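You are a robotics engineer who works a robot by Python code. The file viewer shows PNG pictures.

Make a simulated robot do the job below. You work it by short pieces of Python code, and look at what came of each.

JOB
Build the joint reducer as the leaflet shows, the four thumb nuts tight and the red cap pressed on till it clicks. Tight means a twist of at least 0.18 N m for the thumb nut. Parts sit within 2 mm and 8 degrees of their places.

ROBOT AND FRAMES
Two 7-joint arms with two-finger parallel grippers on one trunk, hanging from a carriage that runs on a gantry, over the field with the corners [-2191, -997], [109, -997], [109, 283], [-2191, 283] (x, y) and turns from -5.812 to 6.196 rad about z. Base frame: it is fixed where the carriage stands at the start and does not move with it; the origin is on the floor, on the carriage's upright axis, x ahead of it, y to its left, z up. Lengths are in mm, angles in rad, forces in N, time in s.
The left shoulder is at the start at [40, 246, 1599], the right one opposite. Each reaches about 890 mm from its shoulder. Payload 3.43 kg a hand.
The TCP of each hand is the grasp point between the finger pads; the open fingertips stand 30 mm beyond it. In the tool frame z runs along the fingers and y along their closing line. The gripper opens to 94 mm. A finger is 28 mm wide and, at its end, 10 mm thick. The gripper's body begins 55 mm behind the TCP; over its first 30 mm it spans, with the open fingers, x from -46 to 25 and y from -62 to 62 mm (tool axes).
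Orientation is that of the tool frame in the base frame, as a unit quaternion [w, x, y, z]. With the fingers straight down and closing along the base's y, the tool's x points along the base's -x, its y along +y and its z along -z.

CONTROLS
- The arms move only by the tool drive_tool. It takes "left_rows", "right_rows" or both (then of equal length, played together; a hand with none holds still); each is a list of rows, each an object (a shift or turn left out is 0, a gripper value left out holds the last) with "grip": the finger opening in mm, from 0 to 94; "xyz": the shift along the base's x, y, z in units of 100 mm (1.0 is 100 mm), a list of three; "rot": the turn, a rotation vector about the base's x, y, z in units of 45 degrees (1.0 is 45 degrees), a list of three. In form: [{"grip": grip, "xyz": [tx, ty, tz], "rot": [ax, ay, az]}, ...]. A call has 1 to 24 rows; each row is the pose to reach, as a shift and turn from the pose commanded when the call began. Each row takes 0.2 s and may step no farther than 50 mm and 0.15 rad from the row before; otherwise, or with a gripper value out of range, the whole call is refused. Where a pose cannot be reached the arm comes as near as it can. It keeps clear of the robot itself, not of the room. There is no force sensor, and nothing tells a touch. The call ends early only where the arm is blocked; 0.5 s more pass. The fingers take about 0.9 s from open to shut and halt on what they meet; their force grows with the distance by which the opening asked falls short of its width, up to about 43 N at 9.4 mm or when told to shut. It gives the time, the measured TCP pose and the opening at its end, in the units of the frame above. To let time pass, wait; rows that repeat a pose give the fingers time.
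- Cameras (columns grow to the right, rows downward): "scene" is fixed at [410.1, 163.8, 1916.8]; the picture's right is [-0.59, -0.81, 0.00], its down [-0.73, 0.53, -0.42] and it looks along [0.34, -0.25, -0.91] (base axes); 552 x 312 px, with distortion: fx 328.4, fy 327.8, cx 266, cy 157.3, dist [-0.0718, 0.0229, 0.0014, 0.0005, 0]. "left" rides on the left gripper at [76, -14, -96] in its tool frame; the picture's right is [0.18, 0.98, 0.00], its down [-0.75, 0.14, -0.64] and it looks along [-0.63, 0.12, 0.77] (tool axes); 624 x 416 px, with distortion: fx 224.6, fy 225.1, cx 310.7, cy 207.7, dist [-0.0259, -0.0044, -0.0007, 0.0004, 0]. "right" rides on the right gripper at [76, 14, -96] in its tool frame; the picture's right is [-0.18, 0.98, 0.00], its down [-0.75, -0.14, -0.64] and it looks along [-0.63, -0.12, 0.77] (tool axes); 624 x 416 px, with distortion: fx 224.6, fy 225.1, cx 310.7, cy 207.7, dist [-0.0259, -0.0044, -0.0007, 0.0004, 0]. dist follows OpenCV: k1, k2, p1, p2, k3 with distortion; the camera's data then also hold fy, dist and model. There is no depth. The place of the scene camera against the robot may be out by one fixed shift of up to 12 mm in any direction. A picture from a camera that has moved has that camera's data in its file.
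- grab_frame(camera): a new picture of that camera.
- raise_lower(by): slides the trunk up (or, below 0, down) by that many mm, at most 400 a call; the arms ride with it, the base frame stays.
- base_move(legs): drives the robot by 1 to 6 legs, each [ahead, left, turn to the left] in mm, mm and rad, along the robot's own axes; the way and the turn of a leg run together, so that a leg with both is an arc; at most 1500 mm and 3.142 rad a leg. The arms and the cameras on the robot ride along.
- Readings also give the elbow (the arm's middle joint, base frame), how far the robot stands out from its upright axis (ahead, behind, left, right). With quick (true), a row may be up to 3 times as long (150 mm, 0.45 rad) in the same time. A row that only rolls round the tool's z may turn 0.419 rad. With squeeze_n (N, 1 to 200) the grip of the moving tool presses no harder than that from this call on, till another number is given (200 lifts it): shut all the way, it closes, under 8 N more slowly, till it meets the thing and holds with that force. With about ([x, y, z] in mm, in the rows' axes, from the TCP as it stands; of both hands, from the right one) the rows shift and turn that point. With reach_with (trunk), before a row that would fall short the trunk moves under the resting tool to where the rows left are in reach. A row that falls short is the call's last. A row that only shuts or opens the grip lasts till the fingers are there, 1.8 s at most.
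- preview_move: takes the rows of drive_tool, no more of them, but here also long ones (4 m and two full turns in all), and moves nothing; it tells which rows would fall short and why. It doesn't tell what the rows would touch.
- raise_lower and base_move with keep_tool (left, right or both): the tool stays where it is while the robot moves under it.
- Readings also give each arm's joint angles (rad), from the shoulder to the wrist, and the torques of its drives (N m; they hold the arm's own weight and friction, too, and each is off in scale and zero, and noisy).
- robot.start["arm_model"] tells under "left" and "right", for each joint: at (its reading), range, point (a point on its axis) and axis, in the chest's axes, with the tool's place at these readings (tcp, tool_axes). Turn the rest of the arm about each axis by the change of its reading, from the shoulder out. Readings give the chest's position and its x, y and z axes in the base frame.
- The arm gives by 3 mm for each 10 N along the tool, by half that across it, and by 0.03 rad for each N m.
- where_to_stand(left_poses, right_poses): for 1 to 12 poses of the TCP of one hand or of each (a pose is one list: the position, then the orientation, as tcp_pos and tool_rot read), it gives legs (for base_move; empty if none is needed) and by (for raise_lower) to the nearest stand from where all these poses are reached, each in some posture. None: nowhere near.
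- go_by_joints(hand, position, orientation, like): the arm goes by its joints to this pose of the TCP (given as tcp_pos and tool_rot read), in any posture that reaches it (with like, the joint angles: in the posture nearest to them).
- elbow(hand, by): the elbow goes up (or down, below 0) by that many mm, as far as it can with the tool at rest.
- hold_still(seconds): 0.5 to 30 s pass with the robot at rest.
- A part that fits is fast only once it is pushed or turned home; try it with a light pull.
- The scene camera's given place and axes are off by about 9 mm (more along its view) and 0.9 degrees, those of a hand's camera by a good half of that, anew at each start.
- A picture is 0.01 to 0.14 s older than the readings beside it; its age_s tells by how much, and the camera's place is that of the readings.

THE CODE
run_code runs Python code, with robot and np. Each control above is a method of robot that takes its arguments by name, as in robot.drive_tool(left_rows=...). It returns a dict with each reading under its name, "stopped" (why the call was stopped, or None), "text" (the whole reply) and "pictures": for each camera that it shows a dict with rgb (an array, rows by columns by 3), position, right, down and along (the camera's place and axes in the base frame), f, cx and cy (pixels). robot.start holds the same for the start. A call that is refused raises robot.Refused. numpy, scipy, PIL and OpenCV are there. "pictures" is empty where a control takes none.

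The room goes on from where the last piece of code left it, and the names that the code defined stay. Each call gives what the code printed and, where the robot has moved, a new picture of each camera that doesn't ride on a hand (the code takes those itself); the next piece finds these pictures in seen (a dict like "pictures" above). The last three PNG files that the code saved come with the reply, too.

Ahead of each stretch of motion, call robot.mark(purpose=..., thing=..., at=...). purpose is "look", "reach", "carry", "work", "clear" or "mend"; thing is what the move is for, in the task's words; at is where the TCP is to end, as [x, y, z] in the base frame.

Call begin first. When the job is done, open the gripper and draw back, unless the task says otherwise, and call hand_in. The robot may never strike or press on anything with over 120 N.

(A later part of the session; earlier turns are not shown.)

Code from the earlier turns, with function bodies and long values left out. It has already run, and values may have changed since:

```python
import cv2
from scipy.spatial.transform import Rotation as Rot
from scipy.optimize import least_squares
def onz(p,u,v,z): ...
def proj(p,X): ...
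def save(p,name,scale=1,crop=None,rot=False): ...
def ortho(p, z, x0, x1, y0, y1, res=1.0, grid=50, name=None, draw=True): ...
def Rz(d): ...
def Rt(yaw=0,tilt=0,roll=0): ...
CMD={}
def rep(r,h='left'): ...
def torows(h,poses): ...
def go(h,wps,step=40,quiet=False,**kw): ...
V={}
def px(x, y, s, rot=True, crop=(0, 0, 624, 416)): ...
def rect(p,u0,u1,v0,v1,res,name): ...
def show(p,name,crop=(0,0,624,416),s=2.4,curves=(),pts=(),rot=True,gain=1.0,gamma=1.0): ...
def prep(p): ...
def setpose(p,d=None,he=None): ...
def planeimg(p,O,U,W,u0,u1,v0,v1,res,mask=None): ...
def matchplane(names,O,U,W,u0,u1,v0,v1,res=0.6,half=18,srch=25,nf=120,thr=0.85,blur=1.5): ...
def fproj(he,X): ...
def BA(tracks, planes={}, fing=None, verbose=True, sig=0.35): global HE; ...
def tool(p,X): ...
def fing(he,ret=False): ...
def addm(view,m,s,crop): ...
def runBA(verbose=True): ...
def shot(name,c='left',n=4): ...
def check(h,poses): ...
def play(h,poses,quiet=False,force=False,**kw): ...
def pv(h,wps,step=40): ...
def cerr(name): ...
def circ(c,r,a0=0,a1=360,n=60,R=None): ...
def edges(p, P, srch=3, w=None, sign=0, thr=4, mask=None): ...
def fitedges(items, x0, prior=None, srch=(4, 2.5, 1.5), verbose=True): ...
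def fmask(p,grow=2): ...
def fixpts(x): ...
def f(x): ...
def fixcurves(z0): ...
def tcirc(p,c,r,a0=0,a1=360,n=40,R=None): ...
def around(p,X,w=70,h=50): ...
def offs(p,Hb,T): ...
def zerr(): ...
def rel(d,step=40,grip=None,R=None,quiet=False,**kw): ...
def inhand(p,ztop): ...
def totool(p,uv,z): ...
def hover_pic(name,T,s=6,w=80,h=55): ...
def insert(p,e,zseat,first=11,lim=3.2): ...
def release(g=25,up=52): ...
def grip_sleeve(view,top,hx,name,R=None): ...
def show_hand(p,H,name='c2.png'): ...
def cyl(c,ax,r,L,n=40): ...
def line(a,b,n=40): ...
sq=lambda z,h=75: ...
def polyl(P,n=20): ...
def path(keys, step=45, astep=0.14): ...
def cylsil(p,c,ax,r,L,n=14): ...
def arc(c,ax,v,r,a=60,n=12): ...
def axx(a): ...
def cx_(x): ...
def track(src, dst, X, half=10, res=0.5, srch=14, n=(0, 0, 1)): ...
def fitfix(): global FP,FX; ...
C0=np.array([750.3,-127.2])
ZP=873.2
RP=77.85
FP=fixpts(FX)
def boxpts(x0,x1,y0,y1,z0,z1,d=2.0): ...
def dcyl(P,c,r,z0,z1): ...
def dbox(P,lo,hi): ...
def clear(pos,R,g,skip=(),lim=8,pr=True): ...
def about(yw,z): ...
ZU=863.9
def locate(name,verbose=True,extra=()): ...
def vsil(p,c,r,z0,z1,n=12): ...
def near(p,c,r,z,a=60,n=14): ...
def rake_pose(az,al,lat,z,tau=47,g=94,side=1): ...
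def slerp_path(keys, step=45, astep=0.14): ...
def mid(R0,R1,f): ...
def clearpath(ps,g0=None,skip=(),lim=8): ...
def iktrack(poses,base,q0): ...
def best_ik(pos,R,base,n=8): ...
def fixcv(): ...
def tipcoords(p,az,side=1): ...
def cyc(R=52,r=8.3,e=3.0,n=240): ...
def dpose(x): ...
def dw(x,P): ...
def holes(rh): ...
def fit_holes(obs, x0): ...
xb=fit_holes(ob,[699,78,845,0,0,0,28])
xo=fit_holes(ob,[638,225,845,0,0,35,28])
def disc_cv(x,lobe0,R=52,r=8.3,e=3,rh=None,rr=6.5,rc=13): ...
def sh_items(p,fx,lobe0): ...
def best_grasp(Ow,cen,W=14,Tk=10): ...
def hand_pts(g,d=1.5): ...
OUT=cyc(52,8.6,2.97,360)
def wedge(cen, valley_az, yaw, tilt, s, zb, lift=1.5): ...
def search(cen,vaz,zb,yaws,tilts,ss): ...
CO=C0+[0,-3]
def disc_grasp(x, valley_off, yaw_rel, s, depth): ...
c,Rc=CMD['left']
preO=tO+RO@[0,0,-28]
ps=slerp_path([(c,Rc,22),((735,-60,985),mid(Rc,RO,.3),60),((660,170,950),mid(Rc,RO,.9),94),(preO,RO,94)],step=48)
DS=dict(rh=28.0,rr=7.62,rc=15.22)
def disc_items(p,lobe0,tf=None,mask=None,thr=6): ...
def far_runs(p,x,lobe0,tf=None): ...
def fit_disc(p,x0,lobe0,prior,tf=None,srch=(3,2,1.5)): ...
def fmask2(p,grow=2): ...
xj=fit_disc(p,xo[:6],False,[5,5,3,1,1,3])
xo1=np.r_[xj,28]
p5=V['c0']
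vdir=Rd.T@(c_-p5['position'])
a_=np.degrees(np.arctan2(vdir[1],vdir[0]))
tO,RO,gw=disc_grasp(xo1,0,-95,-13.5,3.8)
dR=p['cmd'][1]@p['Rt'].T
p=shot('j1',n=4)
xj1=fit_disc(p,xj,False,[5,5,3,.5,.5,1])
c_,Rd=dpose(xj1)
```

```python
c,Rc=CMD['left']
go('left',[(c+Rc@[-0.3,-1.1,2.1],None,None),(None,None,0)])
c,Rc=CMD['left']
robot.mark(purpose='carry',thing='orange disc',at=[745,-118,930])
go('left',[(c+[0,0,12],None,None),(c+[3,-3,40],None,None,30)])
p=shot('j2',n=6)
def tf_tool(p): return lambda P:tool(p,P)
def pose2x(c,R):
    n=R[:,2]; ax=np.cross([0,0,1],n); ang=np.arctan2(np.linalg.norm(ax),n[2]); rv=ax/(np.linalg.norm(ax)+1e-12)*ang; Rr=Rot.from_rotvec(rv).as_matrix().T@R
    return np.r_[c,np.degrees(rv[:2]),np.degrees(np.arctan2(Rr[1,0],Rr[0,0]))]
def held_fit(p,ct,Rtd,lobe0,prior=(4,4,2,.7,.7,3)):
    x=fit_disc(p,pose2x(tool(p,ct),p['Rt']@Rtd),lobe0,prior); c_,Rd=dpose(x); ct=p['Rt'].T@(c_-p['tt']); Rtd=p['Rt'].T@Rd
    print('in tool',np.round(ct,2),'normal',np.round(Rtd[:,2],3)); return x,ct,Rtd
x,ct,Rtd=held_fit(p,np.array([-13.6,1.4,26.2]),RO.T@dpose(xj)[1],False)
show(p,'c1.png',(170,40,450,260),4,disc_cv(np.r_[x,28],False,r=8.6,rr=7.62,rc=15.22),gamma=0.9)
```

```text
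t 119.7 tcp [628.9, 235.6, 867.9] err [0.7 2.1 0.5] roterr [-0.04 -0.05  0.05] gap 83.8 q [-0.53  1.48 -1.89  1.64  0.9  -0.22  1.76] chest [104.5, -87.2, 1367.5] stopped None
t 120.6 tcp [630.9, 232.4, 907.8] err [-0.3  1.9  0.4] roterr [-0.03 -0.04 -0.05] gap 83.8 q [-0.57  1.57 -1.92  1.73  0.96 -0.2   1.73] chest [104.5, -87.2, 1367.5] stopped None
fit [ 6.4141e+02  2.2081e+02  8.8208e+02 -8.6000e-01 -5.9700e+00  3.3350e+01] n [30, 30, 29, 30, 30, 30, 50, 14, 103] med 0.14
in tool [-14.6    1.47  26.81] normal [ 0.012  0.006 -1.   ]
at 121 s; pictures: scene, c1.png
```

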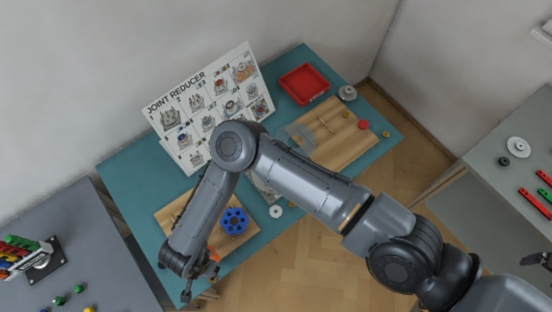

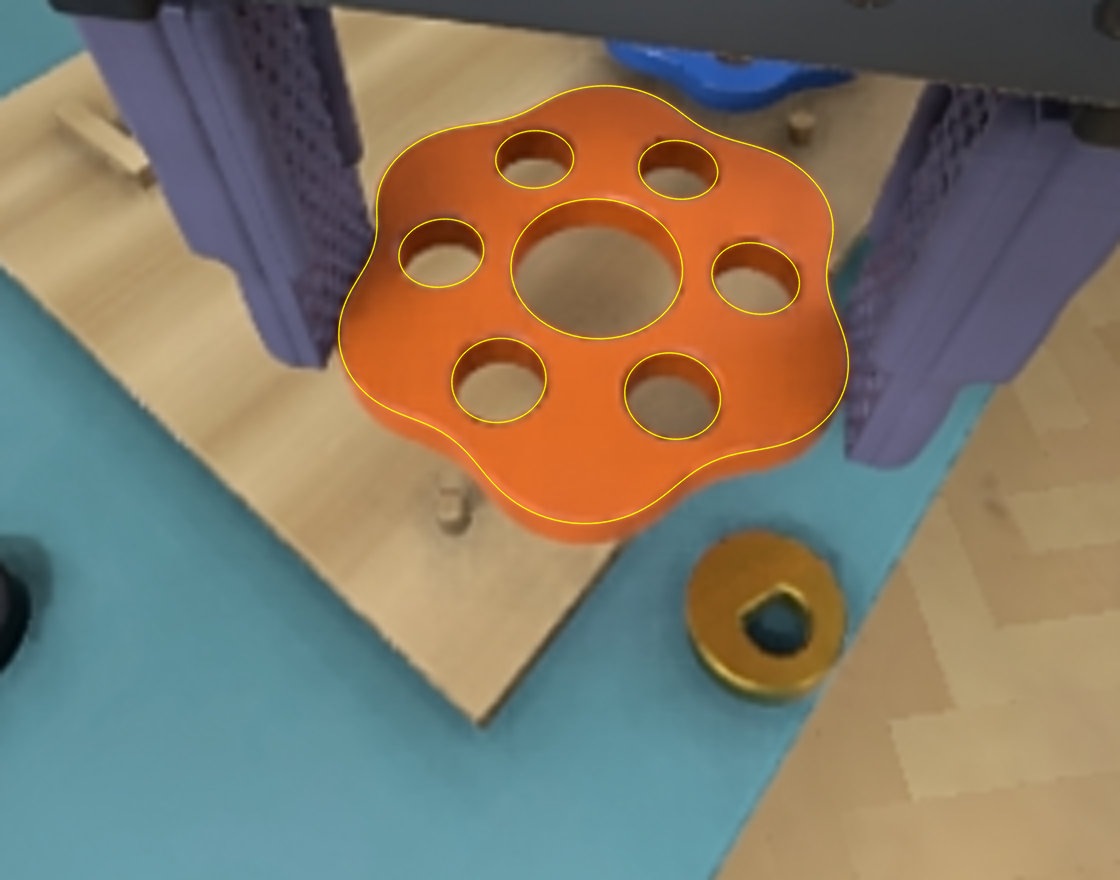

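```python
def pose_for(ct,Rtd,cw,Rw): R=Rw@Rtd.T; return np.array(cw,float)-R@ct,R
pos,R=pose_for(ct,Rtd,[*CO,915],Rz(30)); print(pos,np.round(R,3))
for dz in (0,-10,-13): clear(pos+[0,0,dz],R,84,lim=6)
clear(pos+[0,0,-12],R,90,lim=6)
c,Rc=CMD['left']
ps=slerp_path([(c,Rc,None),(c+[25,-50,50],mid(Rc,R,.4),None),(pos+[-20,70,33],R,None),(pos+[-2,4,24],R,None),(pos-[1,0.5,-0.5],R,None)],step=42)
clearpath(ps,84,lim=7)
play('left',ps)
shot('j3',n=6); p=locate('j3'); x,ct,Rtd=held_fit(p,ct,Rtd,False)
def ringcv(z=899.3): return [(circ([*FP['p%d'%i][:2],z],8),(0,255,0)) for i in range(7)]
show(p,'c1.png',(150,30,470,270),4,[circ([*C0,ZP],RP,n=200)]+[circ(FP['s%d'%i],3) for i in range(4)]+disc_cv(np.r_[x,28],False,r=8.6,rr=7.62,rc=15.22)+ringcv(),gamma=0.9)
print('want',CO)
```

```text
[ 742.75359497 -117.98433466  941.97427131] [[-0.426  0.905  0.   ]
 [ 0.905  0.426  0.014]
 [ 0.012  0.006 -1.   ]]
[ 742.8 -118.   942. ] 84 []
[ 742.8 -118.   932. ] 84 [(1.9, 'f-', 'pin5'), (2.4, 'f+', 'pin2'), (2.4, 'f+', 'pin3'), (2.5, 'f-', 'pin6')]
[ 742.8 -118.   929. ] 84 [(-0.8, 'f-', 'pin5'), (-0.6, 'f+', 'pin3'), (1.1, 'f+', 'pin2'), (1.9, 'f-', 'pin6')]
[ 742.8 -118.   930. ] 90 [(0.4, 'f+', 'pin3'), (1.0, 'f+', 'pin2'), (1.2, 'f-', 'pin5'), (1.9, 'f-', 'pin6'), (3.9, 'f+', 'post1')]
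t 123.0 tcp [743.9, -113.5, 942.7] err [2.1 5.  0.2] roterr [-0.11 -0.02  0.21] gap 83.8 q [-0.59  2.12 -0.92  1.9  -0.    0.12  2.12] chest [104.7, -86.5, 1369.3] stopped None
locate j3 [-0.9   1.45 -2.09] n [81, 24] med 0.39 true tcp [ 742.97 -112.18  941.58] cmd err [ 1.21  6.31 -0.9 ]
fit [ 7.5043e+02 -1.2426e+02  9.1472e+02  1.0000e-02 -9.0000e-02  3.0110e+01] n [30, 30, 30, 28, 30, 30, 50, 14, 104] med 0.15
in tool [-14.42   1.41  26.7 ] normal [ 0.012  0.005 -1.   ]
want [ 750.3 -130.2]
at 123 s; pictures: scene, c1.png
```

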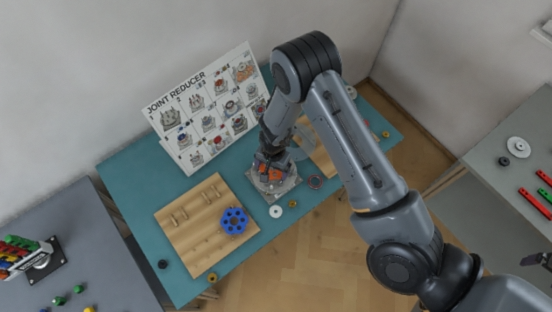

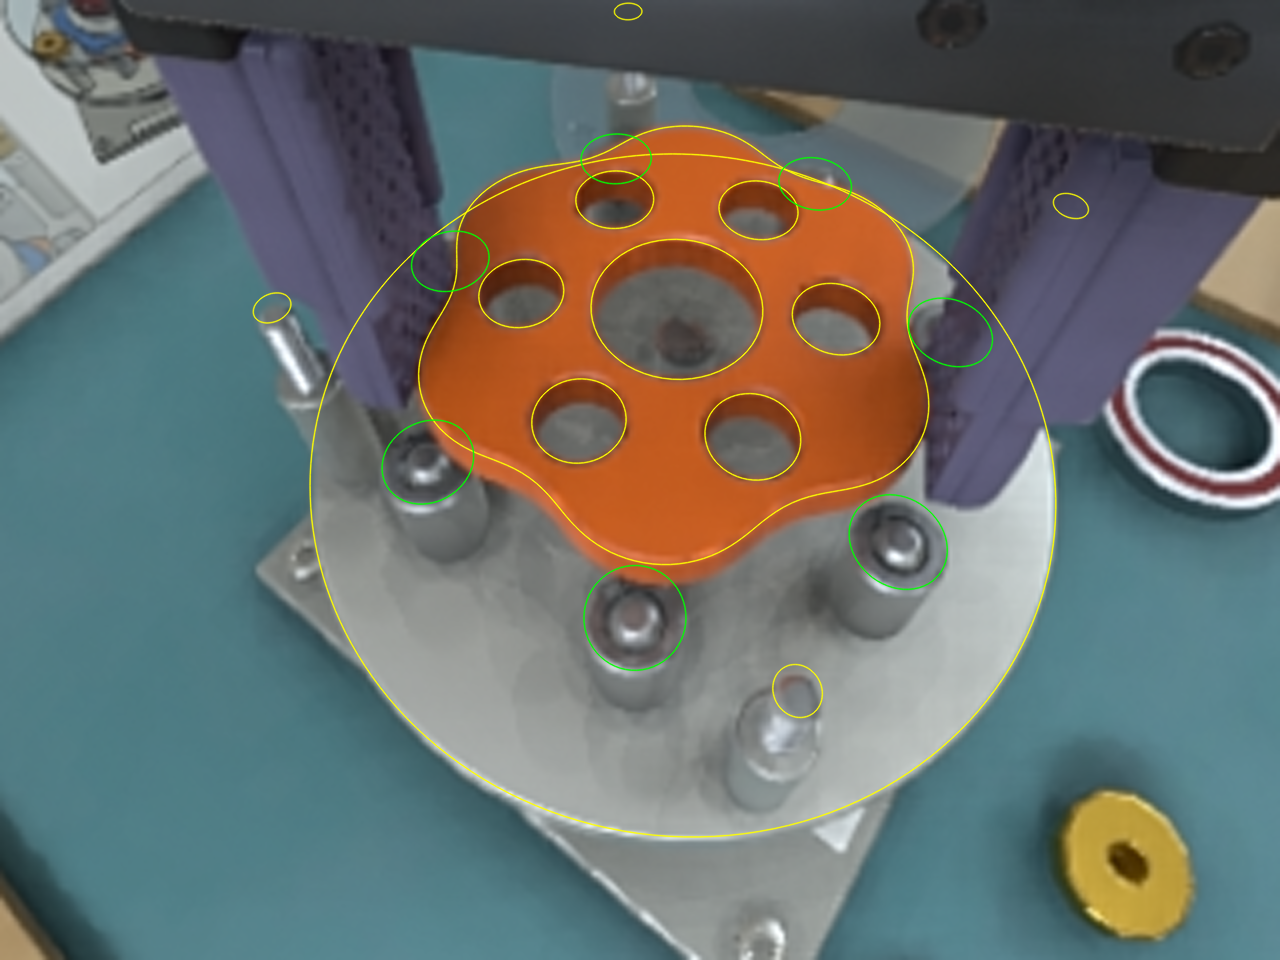

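```python
def colmask(p,grow=3):
    a=np.asarray(p['rgb'],float); r_,g_,b_=a[...,0],a[...,1],a[...,2]
    m=((r_>g_*1.6)&(r_>b_*2))|((b_>r_*2)&(b_>g_*1.4))|((r_>b_*2.3)&(g_>b_*1.8))
    m=cv2.morphologyEx(m.astype(np.uint8),cv2.MORPH_OPEN,np.ones((3,3),np.uint8))
    return cv2.dilate(m,np.ones((2*grow+1,2*grow+1),np.uint8))
def locate(name,verbose=True,extra=(),hide=()):
    p=V[name]; p['d']=np.zeros(6); setpose(p); M=fmask(p); M[colmask(p)>0]=0
    for Pn in hide: cv2.fillConvexPoly(M,cv2.convexHull(np.round(proj(p,Pn)).astype(np.int32)),0)
    P=circ([*C0,ZP],RP,n=200); nrm=(P[:,:2]-C0)/RP; f_=np.sum(nrm*(p['position'][:2]-P[:,:2]),1)
    cs=[(P,f_<-1),(circ([*C0,ZU],RP,n=200),f_>8)]+[(c,np.ones(len(c),bool)) for c in extra]
    d=np.zeros(3)
    for s in (4,2.5,1.5):
        ob=[]
        for c,v in cs:
            i,E,N=edges(p,c,s,thr=7,mask=M); k=v[i]; ob.append((c[i][k],E[k],N[k]))
        def f(x):
            setpose(p,np.r_[x,0,0,0]); return np.r_[np.concatenate([np.sum((proj(p,c)-E)*N,1) for c,E,N in ob if len(c)]),x*0.5]
        so=least_squares(f,d,loss='cauchy',f_scale=0.35); d=so.x; p['d']=np.r_[d,0,0,0]; setpose(p)
    if verbose: print('locate',name,np.round(d,2),'n',[len(o[0]) for o in ob],'med',round(float(np.median(np.abs(so.fun))),2),'true tcp',np.round(p['tt'],2),'cmd err',np.round(cerr(name),2))
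    return p
p=locate('j3'); now=tool(p,ct); e=np.r_[CO,910.5]-now; print(now,e)
rel([e[0],e[1],e[2]])
shot('j4',n=6); p=locate('j4'); x,ct,Rtd=held_fit(p,ct,Rtd,False)
show(p,'c1.png',(190,50,440,250),5.5,[circ([*C0,ZP],RP,n=200)]+[circ(FP['s%d'%i],3) for i in range(4)]+[circ(FP['p%d'%i],2.2) for i in range(7)]+ringcv(),gamma=0.9)
```

```text
locate j3 [-0.75  1.4  -1.57] n [58, 26] med 0.32 true tcp [ 743.11 -112.23  942.09] cmd err [ 1.36  6.26 -0.38]
[ 750.57804355 -124.30808388  915.23712913] [-0.27804355 -5.89191612 -4.73712913]
t 123.7 tcp [744.1, -120.5, 936.7] err [ 2.6  3.9 -1. ] roterr [0.05 0.02 0.21] gap 83.8 q [-0.6   2.1  -0.88  1.89 -0.03  0.12  2.13] chest [104.7, -86.4, 1369.3] stopped None
locate j4 [ 0.05 -0.13 -0.48] n [70, 18] med 0.19 true tcp [ 743.85 -119.42  936.45] cmd err [ 2.38  4.96 -1.28]
fit [ 7.5132e+02 -1.3147e+02  9.0958e+02 -2.0000e-02 -1.0000e-02  3.0050e+01] n [30, 30, 30, 29, 30, 30, 50, 13, 103] med 0.15
in tool [-14.42   1.43  26.71] normal [ 0.013  0.006 -1.   ]
at 124 s; pictures: scene, c1.png
```

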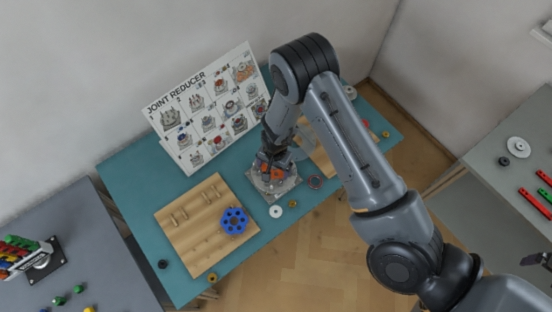

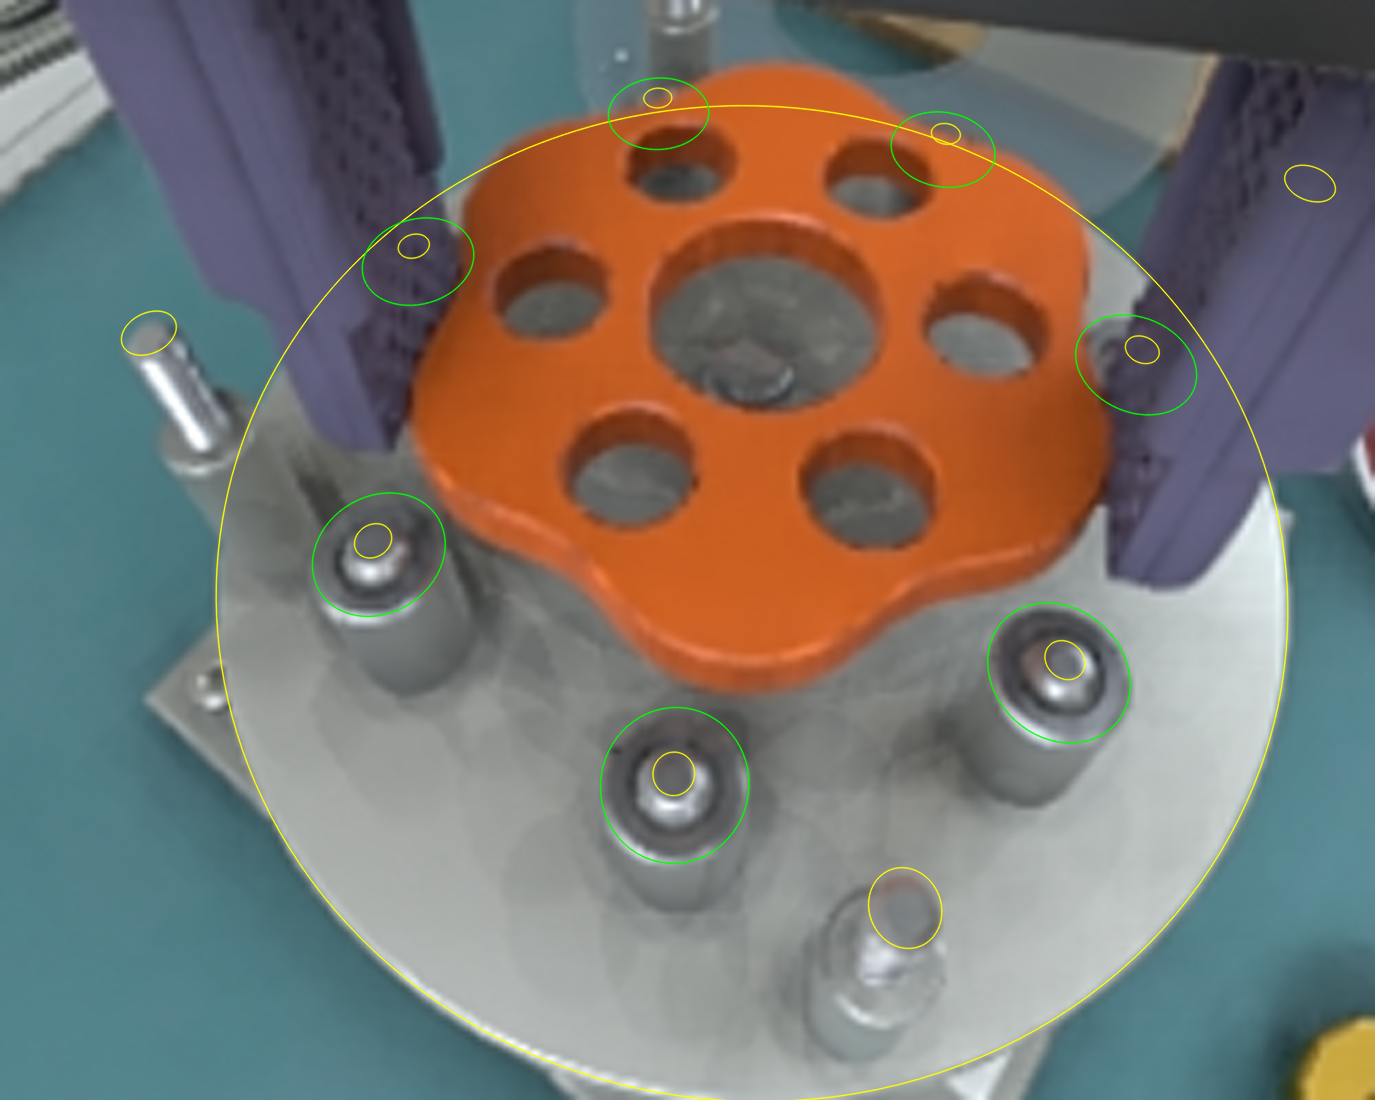

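```python
z0=zerr(); c=CMD['left'][0].copy()
go('left',[(c+[-1.2,1.7,-0.8],None,None),(c+[-1.2,1.7,-7.2],None,None,2.5)]); print('dz',zerr()-z0)
shot('j5',n=6); p=locate('j5'); x,ct2,Rtd2=held_fit(p,ct,Rtd,False)
show(p,'c1.png',(190,50,440,250),5,ringcv()[3:6],gamma=0.9)
```

```text
t 124.8 tcp [740.9, -119.2, 930.9] err [0.6 3.5 0.4] roterr [-0.17 -0.11  0.21] gap 83.8 q [-0.61  2.08 -0.87  1.88 -0.04  0.1   2.12] chest [104.9, -86.2, 1369.3] stopped None
dz 1.3999999999999773
locate j5 [ 0.81  0.11 -0.3 ] n [67, 23] med 0.3 true tcp [ 741.76 -118.78  931.07] cmd err [1.48 3.89 0.53]
fit [ 749.15 -130.76  904.94   -2.54   -1.25   29.98] n [30, 30, 30, 29, 30, 30, 50, 14, 102] med 0.16
in tool [-14.22   1.35  26.01] normal [ 0.058  0.006 -0.998]
at 125 s; pictures: scene, c1.png
```

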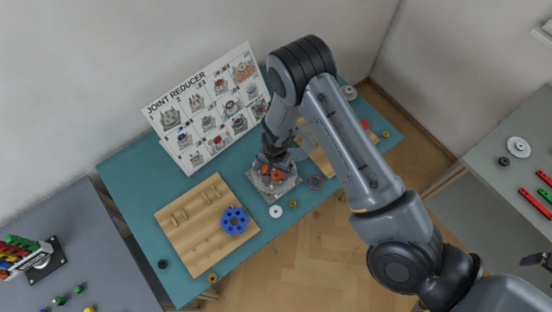

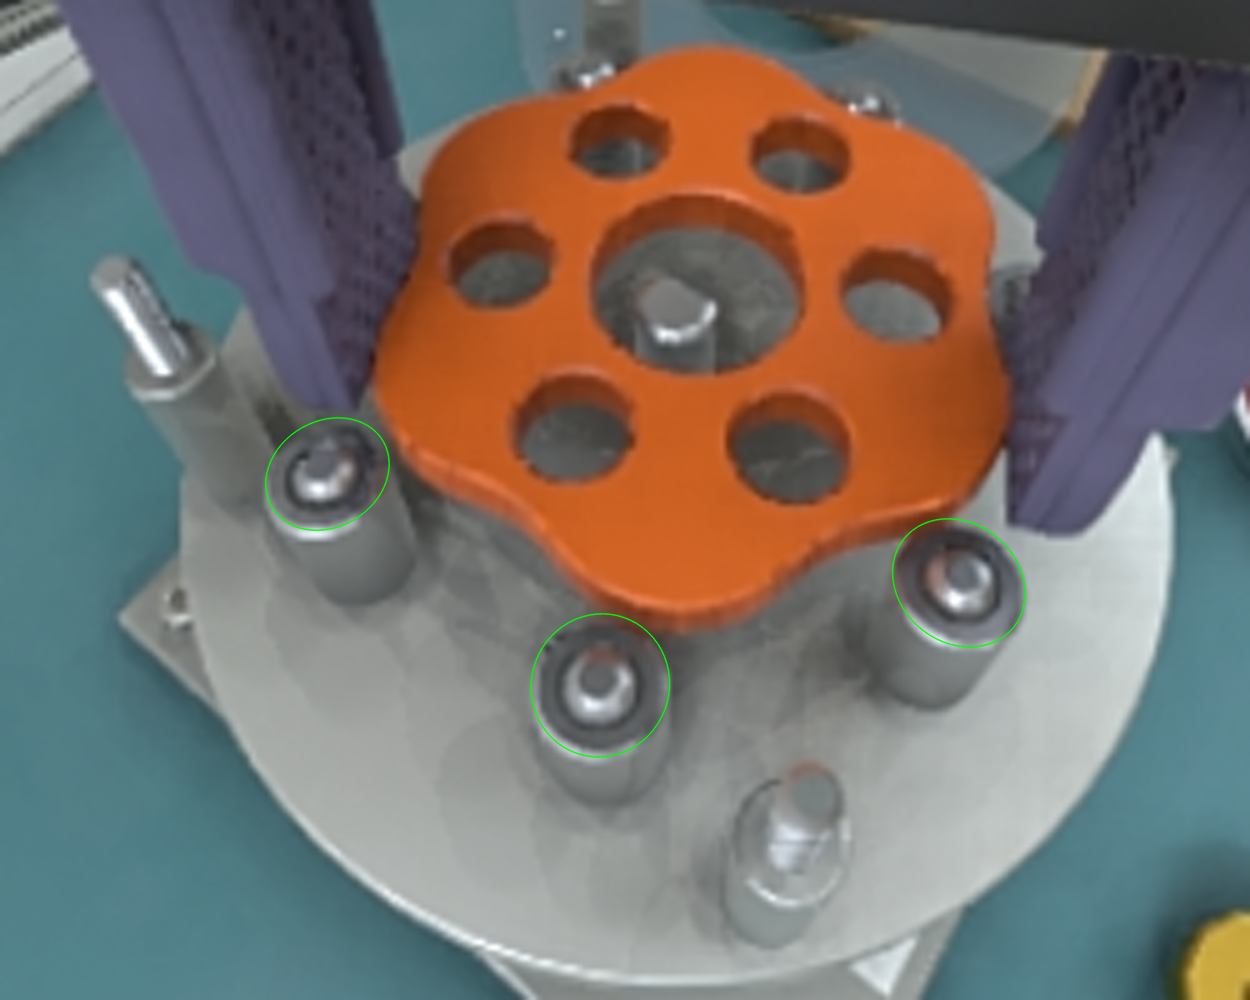

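```python
robot.mark(purpose='work',thing='orange disc',at=[742,-118,930])
c,Rc=CMD['left']; dR=Rot.from_rotvec(np.radians([2.54,1.25,0])*0.9).as_matrix(); piv=c+Rc@[0,0,30]
c1=c+[1.0,1.1,0.3]; c2=piv+[1.0,1.1,-0.3]-dR@Rc@[0,0,30]
go('left',[(c1,None,None),(c1,None,None),(c2,dR@Rc,None)])
shot('j6',n=6); p=locate('j6'); x,ct2,Rtd2=held_fit(p,ct2,Rtd2,False,prior=(4,4,2,2,2,3))
show(p,'c1.png',(190,50,440,250),5,ringcv()[3:6],gamma=0.9)
```

```text
t 125.8 tcp [743.4, -121.7, 930.1] err [ 1.5  1.1 -0.1] roterr [ 0.27  0.29 -0.03] gap 83.8 q [-0.64  2.08 -0.81  1.85 -0.11  0.15  2.13] chest [104.7, -86.3, 1369.3] stopped None
locate j6 [ 1.38  0.7  -0.91] n [92, 0] med 0.18 true tcp [ 743.87 -120.72  929.75] cmd err [ 2.01  2.05 -0.44]
fit [ 7.5050e+02 -1.3148e+02  9.0298e+02 -5.8000e-01 -1.4000e-01  2.9850e+01] n [30, 30, 30, 29, 30, 30, 50, 16, 104] med 0.17
in tool [-14.22   1.34  25.93] normal [ 0.073  0.005 -0.997]
at 126 s; pictures: scene, c1.png
```

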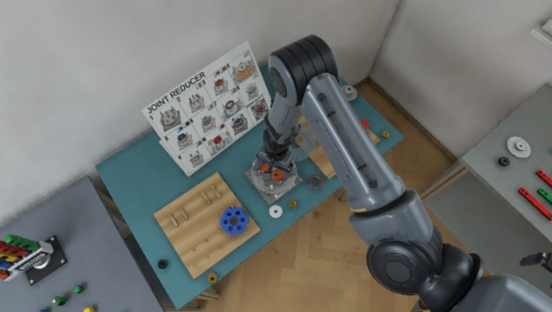

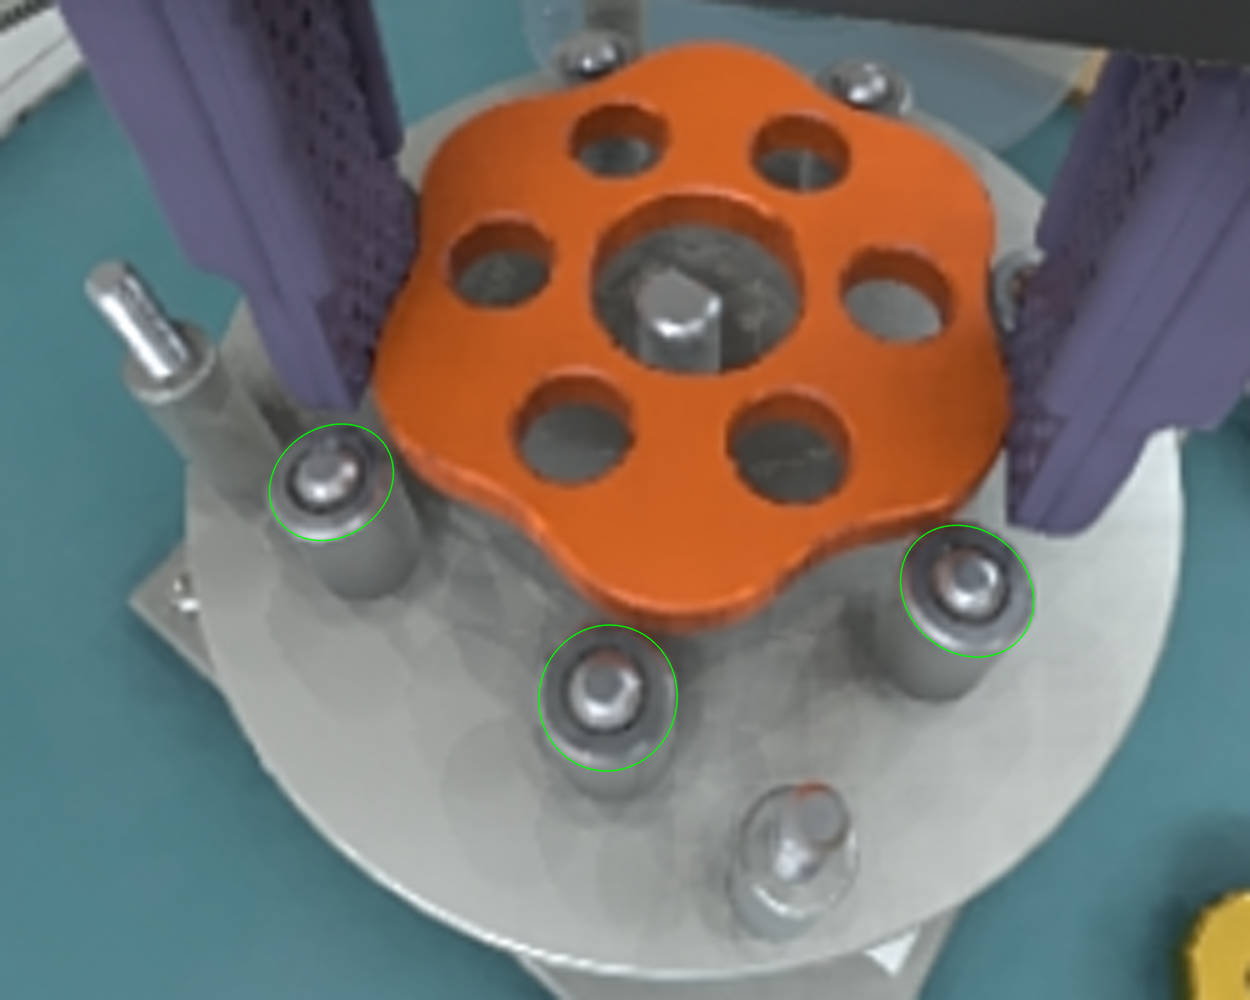

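```python
c,Rc=CMD['left']
go('left',[(c+[-0.2,0.9,-0.8],None,None),(None,None,90)],quiet=True)
c=CMD['left'][0]
robot.mark(purpose='clear',thing='orange disc',at=[float(a) for a in c+[0,0,40]])
go('left',[(c+[0,0,15],None,None),(c+[0,0,42],None,None,30)])
shot('j7',n=6); p=locate('j7'); x=fit_disc(p,[*CO,882.3,0,0,30],False,(4,4,3,2,2,4),srch=(4,2.5,1.5))
show(p,'c1.png',(190,20,440,220),5,disc_cv(np.r_[x,28],False,r=8.6,rr=7.62,rc=15.22)[1:],gamma=0.9)
```

```text
t 127.5 tcp [742.1, -121.9, 971.0] err [ 0.4 -0.  -0.4] roterr [-0.04  0.22  0.07] gap 89.9 q [-0.56  2.2  -0.92  1.93 -0.04  0.19  2.16] chest [104.7, -86.4, 1369.5] stopped None
locate j7 [ 1.35  0.04 -0.87] n [132, 0] med 0.18 true tcp [ 743.87 -121.18  970.66] cmd err [ 2.21  0.69 -0.73]
fit [ 7.4978e+02 -1.3078e+02  8.8243e+02 -4.8000e-01  1.9000e-01  3.1530e+01] n [30, 30, 30, 30, 30, 30, 48, 13, 104] med 0.19
at 127 s; pictures: scene, c1.png
```

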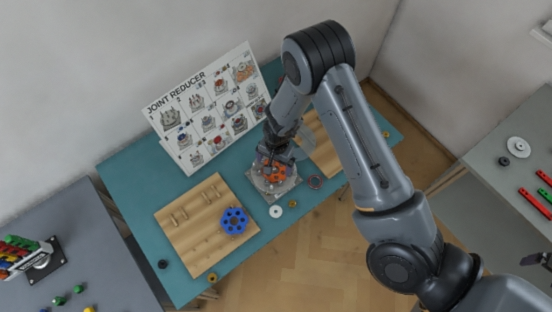

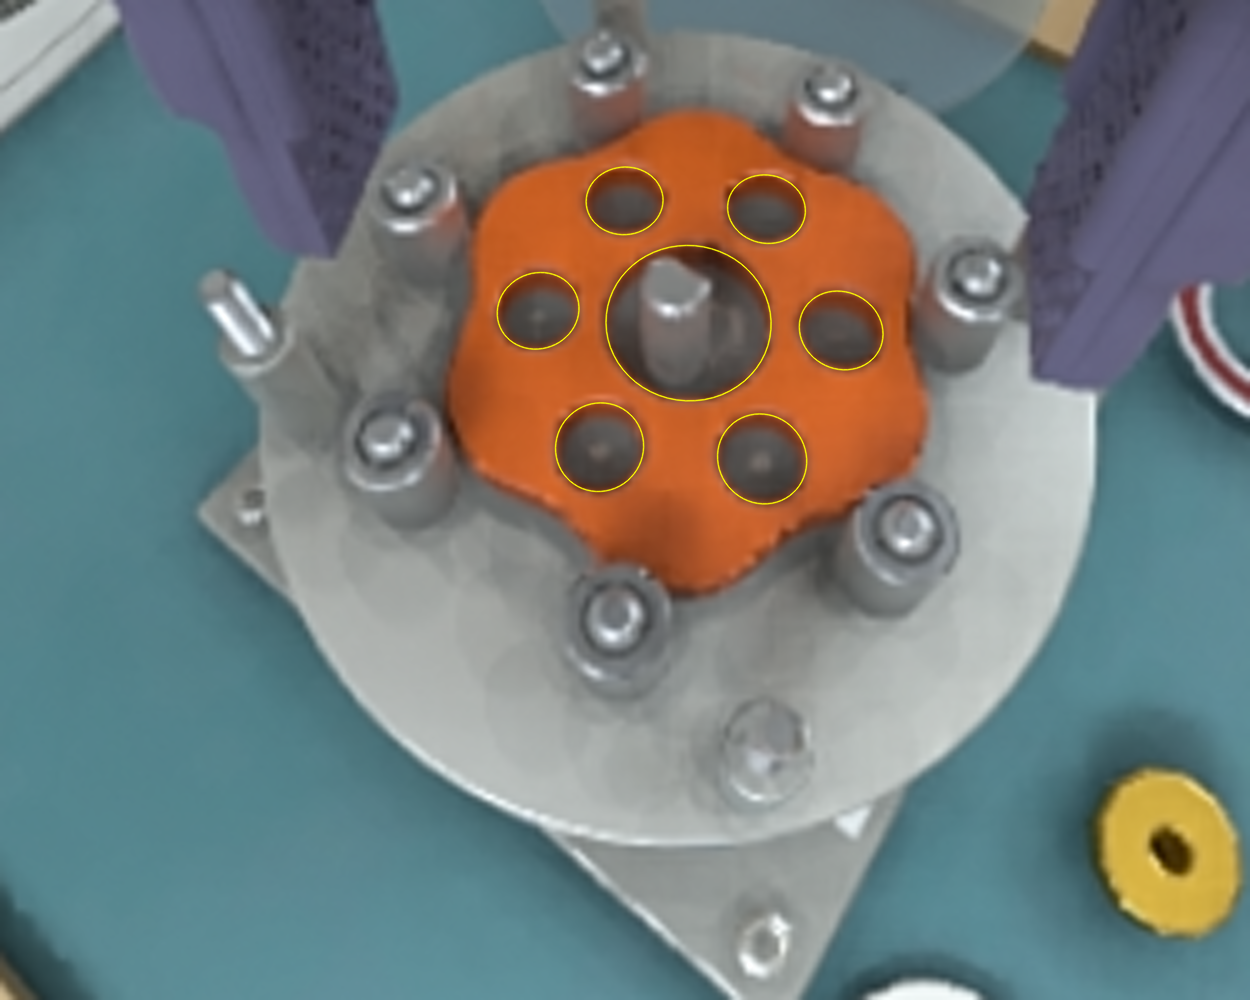

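```python
xO=x.copy()
def top(p,c,z,half=20,res=0.1,gamma=0.8,cv=()):
    im=ortho(p,z,c[0]-half,c[0]+half,c[1]-half,c[1]+half,res,None); im=np.ascontiguousarray((255*(im/255.)**gamma).astype(np.uint8))
    for P in cv:
        q=np.c_[(c[1]+half-P[:,1])/res,(c[0]+half-P[:,0])/res]; cv2.polylines(im,[np.round(q*16).astype(np.int32)],False,(255,255,0),1,cv2.LINE_AA,4)
    return im
def Dshape(c,az,r=6,fl=4.3,n=30):
    a=np.degrees(np.arccos(fl/r)); A=circ(c,r,az+a,az+360-a,n); return np.vstack([A,line(A[-1],A[0],8)])
locate('c1',False); locate('f2',False); locate('e2',False); locate('d2',False)
ims=[top(V[k],C0,903.6,12,0.08,1.0,[Dshape([*C0,0],-90,6.5,4.8)]) for k in ('j5','j6','j7','a5','f2')]
save(np.hstack(ims),'c1.png')
print(onz(V['j2'],*px(766,610,4,True,(170,40,450,260)),827),onz(V['j0'],*px(158,603,3.5,True,(100,20,520,290)),827))
save(np.hstack([top(V['j2'],[590,234],827,22,0.1),top(V['j0'],[590,234],827,22,0.1),top(V['j0'],[716,336],827,22,0.1,0.5),top(V['e0'],[716,336],827,22,0.1,0.5)]),'c2.png')
```

```text
[593.41099355 234.28668285 827.        ] [727.77240481 339.59172026 827.        ]
at 127 s; pictures: c1.png, c2.png
```

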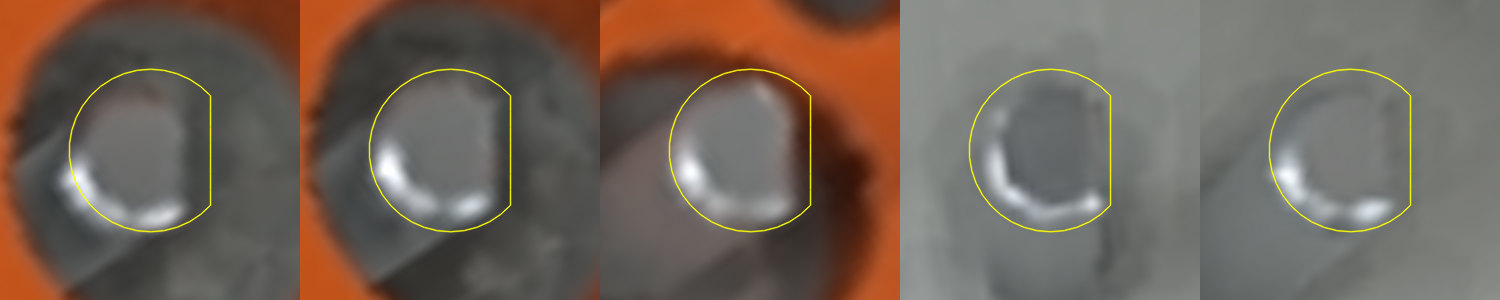

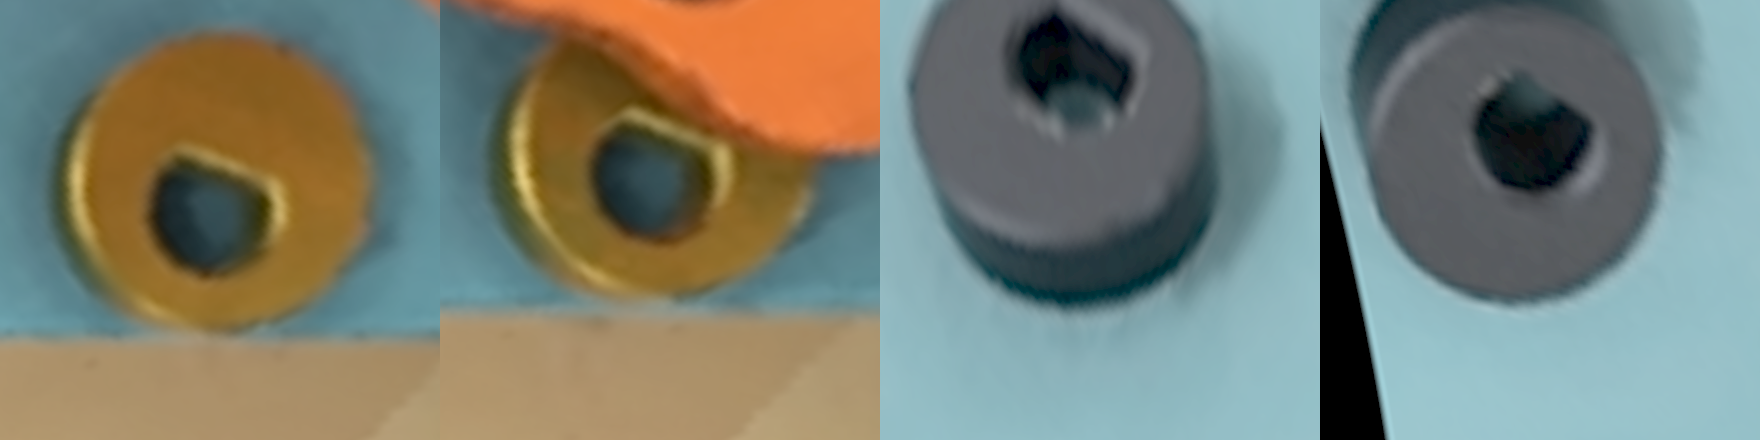

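```python
c,Rc=CMD['left']; Rg=Rt(-21); cm=np.array([592.5,233.5,829.])
ps=slerp_path([(c,Rc,90),(c+[-25,70,8],mid(Rc,Rg,.2),70),((605,205,925),mid(Rc,Rg,.92),46),(cm+[-1,-1,50],Rg,46)],step=48)
robot.mark(purpose='reach',thing='brass cam',at=[592,233,855])
play('left',ps)
p=shot('k0',n=8)
def camcv(x,sg=1,R=None):
    # x: hole centre x,y,z, flat azimuth ; sg=+1 bulge toward the flat
    return [Dshape(x[:3],x[3],6.9,5.0),circ(np.array(x[:3])+sg*3*axx(x[3]),14.6)]
show(p,'c1.png',around(p,cm,40,32),10,camcv([*(cm-3*axx(-21)),-21]),gamma=0.9)
print(around(p,cm,40,32))
```

```text
t 129.7 tcp [590.0, 233.5, 877.2] err [-1.5  1.  -1.8] roterr [-0.25 -0.07 -0.09] gap 46.4 q [-0.43  1.49 -2.02  1.7   0.9  -0.16  2.43] chest [104.8, -86.6, 1369.5] stopped None
(262, 130, 342, 194)
at 130 s; pictures: scene, c1.png
```

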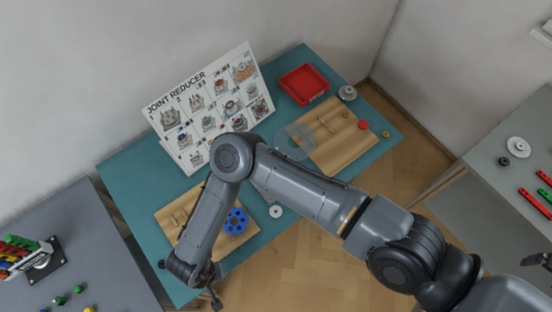

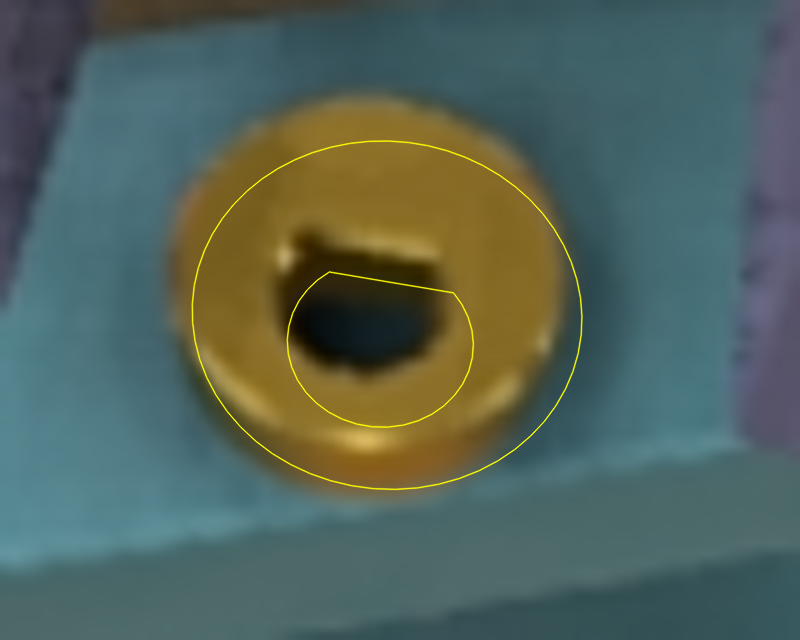

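```python
def farc(p,c,r,z,a=95,n=30): return arc(np.array([c[0],c[1],z]),[0,0,1],np.array([c[0],c[1],z])-p['position'],r,a,n)
xc=fitedges([(p,lambda x:farc(p,x,14.95,x[2]-0.6),dict(thr=6)),(p,lambda x:near(p,x,14.8,x[2]-x[3]+.3,55,20),dict(thr=5))],[596.3,234,829,10],prior=[9,9,1.5,3],srch=(3,2,1.5))
ck=(262,130,342,194)
a,b=[onz(p,*px(*q,10,True,ck),xc[2]-.4) for q in((322,237),(436,252))]; print('flat az',np.degrees(np.arctan2(*(b-a)[1::-1]))+90)
def flat_fit(p,hc,z,az0,fl=4.4):
    f=lambda x:line(np.r_[hc,z]+x[1]*axx(x[0])+3.4*axx(x[0]+90),np.r_[hc,z]+x[1]*axx(x[0])-3.4*axx(x[0]+90),12)
    return fitedges([(p,f,dict(thr=4))],[az0,fl],srch=(2,1.5))
hc=xc[:2]-3*axx(-20)[:2]
xf=flat_fit(p,hc,xc[2]-.8,-20)
xh=fitedges([(p,lambda x:circ([x[0],x[1],xc[2]-.3],x[2],-20+60,-20+300,30),dict(thr=6))],[*hc,6.3],srch=(2,1.5)); print('ecc',np.linalg.norm(xc[:2]-xh[:2]),np.degrees(np.arctan2(*(xc[:2]-xh[:2])[::-1])))
show(p,'c1.png',ck,8,[Dshape([*hc,xc[2]-.3],xf[0],xh[2],xf[1]),circ([xc[0],xc[1],xc[2]-.6],14.95),circ([xc[0],xc[1],xc[2]-xc[3]],14.8)],gamma=0.9)
```

```text
fit [596.37 234.24 829.53   9.54] n [30, 18] med 0.09
flat az -18.741146024921505
fit [-22.08   4.06] n [12] med 0.02
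fit [593.18 235.32   6.21] n [30] med 0.13
ecc 3.3682462333439656 -18.845025623488354
at 130 s; pictures: c1.png
```

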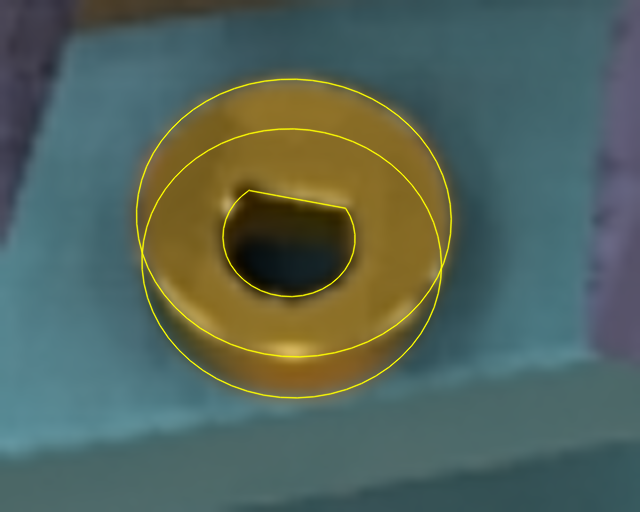

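```python
azf=-20.3; Rg=Rt(azf); tg=np.array([xc[0],xc[1],xc[2]-4.2+29.7])-Rg@[0,0.35,0]-cerr('k0')
go('left',[(tg+[0,0,9],Rg,42,15),(tg,Rg,None,10),(None,None,0)])
p=shot('k1',n=5)
xc1=fitedges([(p,lambda x:farc(p,x,14.95,x[2]-0.6,60),dict(thr=5,mask=fmask(p,1))),(p,lambda x:near(p,x,14.8,x[2]-9.2,45,20),dict(thr=4,mask=fmask(p,1)))],xc[:3],prior=[9,9,.5],srch=(4,2,1.5))
ct=p['Rt'].T@(xc1-p['tt']); print('cam top in tool',np.round(ct,2))
hc=xc1[:2]-3.1*axx(azf)[:2]; xf=flat_fit(p,hc,xc1[2]-.8,azf,4.1)
xh=fitedges([(p,lambda x:circ([x[0],x[1],xc1[2]-.3],x[2],azf+60,azf+300,30),dict(thr=6))],[*hc,6.2],srch=(2,1.5)); print('ecc',np.linalg.norm(xc1[:2]-xh[:2]),np.degrees(np.arctan2(*(xc1[:2]-xh[:2])[::-1])))
show(p,'c2.png',around(p,xc1,40,32),8,[Dshape([*hc,xc1[2]-.3],azf,6.2,4.1),circ([xc1[0],xc1[1],xc1[2]-.6],14.95),circ([xc1[0],xc1[1],xc1[2]-9.2],14.8)],gamma=0.8)
Rtd=p['Rt'].T@Rz(azf); ht=p['Rt'].T@(np.r_[hc,xc1[2]]-p['tt'])
pos,R=pose_for(ht,Rtd,[*C0,902.6+9.5+3.5],Rz(-90)); print(pos)
c,Rc=CMD['left']
robot.mark(purpose='carry',thing='brass cam',at=[float(a) for a in pos-[0,0,29]])
ps=slerp_path([(c,Rc,None),(c+[5,-5,45],mid(Rc,R,.05),None),(pos+[-40,150,28],mid(Rc,R,.75),None),(pos+[-4,30,28],R,None),(pos+[-1.5,0,12],R,None),(pos+[-1.5,-2.5,0.5],R,None)],step=45)
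play('left',ps)
shot('k2',n=6); p=locate('k2'); now=tool(p,ht); print('hole at',now,'flat az',np.degrees(np.arctan2(*(p['Rt']@Rtd[:,0])[1::-1])))
def cam_pic(p,name='c1.png',sg=1):
    Rw=p['Rt']@Rtd; az=np.degrees(np.arctan2(Rw[1,0],Rw[0,0])); h=tool(p,ht)
    show(p,name,around(p,h,90,65),6,[circ([*C0,ZP],RP,n=200),Dshape(h-[0,0,.3],az,6.2,4.1),circ(h+sg*3.1*axx(az)-[0,0,.6],14.95),(Dshape([*C0,902.6],-90,5,3),(0,255,0))]+ringcv(),gamma=0.8)
cam_pic(p)
```

```text
t 131.4 tcp [597.5, 232.5, 855.2] err [-0.2  0.1 -1.4] roterr [-0.11  0.02  0.26] gap 28.5 q [-0.42  1.45 -2.    1.64  0.85 -0.15  2.48] chest [104.8, -86.5, 1369.4] stopped None
fit [595.42 234.3  829.01] n [29, 20] med 0.09
cam top in tool [ 2.53  0.29 26.36]
fit [-19.88   4.17] n [12] med 0.04
fit [592.45 235.21   6.44] n [30] med 0.17
ecc 3.1088313937928853 -16.974106930875056
[ 750.04944847 -132.85797682  941.95328011]
t 134.1 tcp [749.4, -130.5, 940.8] err [ 0.9  4.9 -1.7] roterr [ 0.27 -0.07  0.44] gap 28.3 q [-0.6   2.11 -0.86  1.87 -0.04  0.14  1.71] chest [104.3, -86.5, 1368.1] stopped None
locate k2 [-0.19  1.12 -1.32] n [145, 0] med 0.15 true tcp [ 749.1  -128.89  940.08] cmd err [ 0.55  6.47 -2.37]
hole at [ 749.32698962 -123.08156564  913.76328527] flat az -89.58577253547655
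at 134 s; pictures: scene, c2.png, c1.png
```

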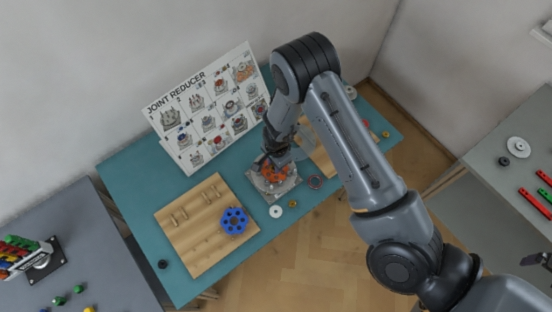

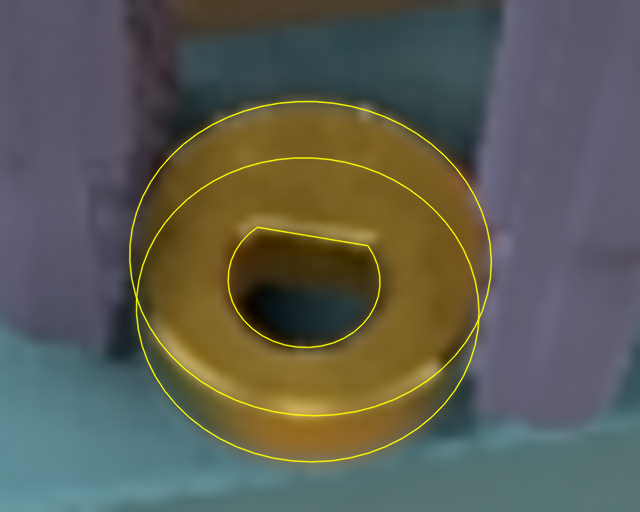

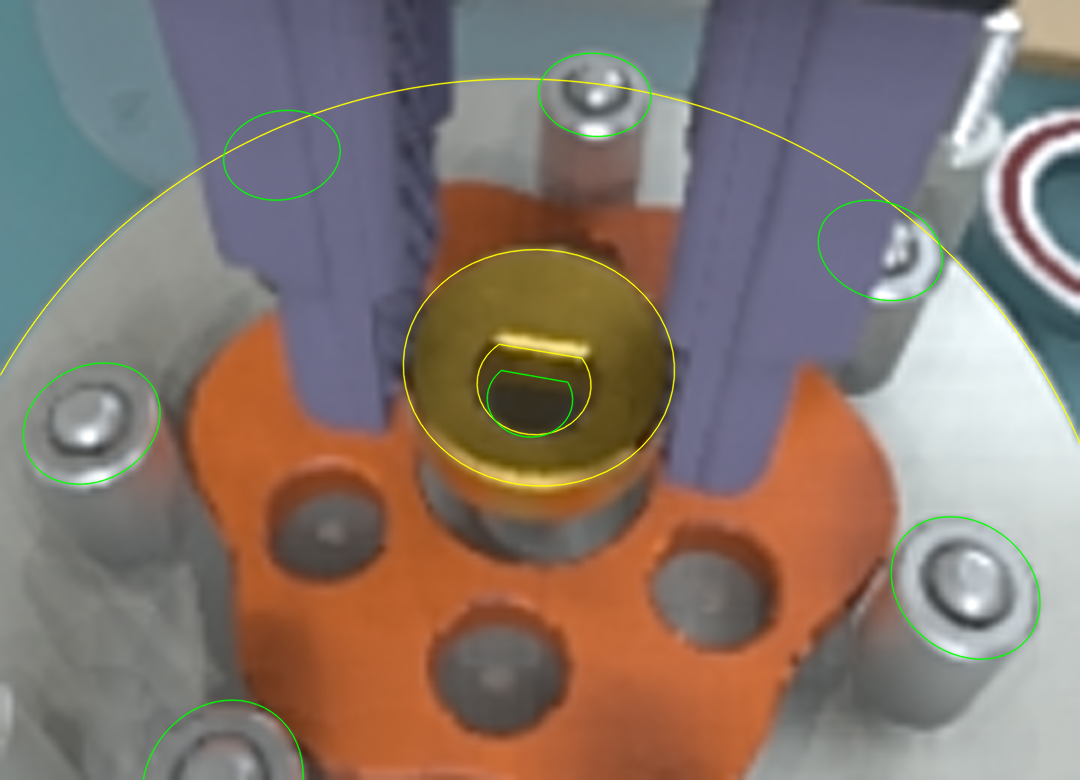

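```python
rel([1.0,-3.8,-0.3])
shot('k3',n=5); p=locate('k3'); now=tool(p,ht); print('hole at',now,'to go',C0-now[:2])
```

```text
t 134.6 tcp [748.6, -134.6, 940.9] err [-0.9  4.6 -1.3] roterr [ 0.27 -0.07  0.44] gap 28.4 q [-0.6   2.1  -0.84  1.87 -0.06  0.14  1.71] chest [104.2, -86.6, 1368.0] stopped None
locate k3 [ 0.63  0.35 -0.96] n [148, 0] med 0.15 true tcp [ 749.81 -134.13  939.87] cmd err [ 0.26  5.02 -2.28]
hole at [ 750.05261013 -128.34188987  913.54632756] to go [0.24738987 1.14188987]
at 135 s; pictures: scene
```

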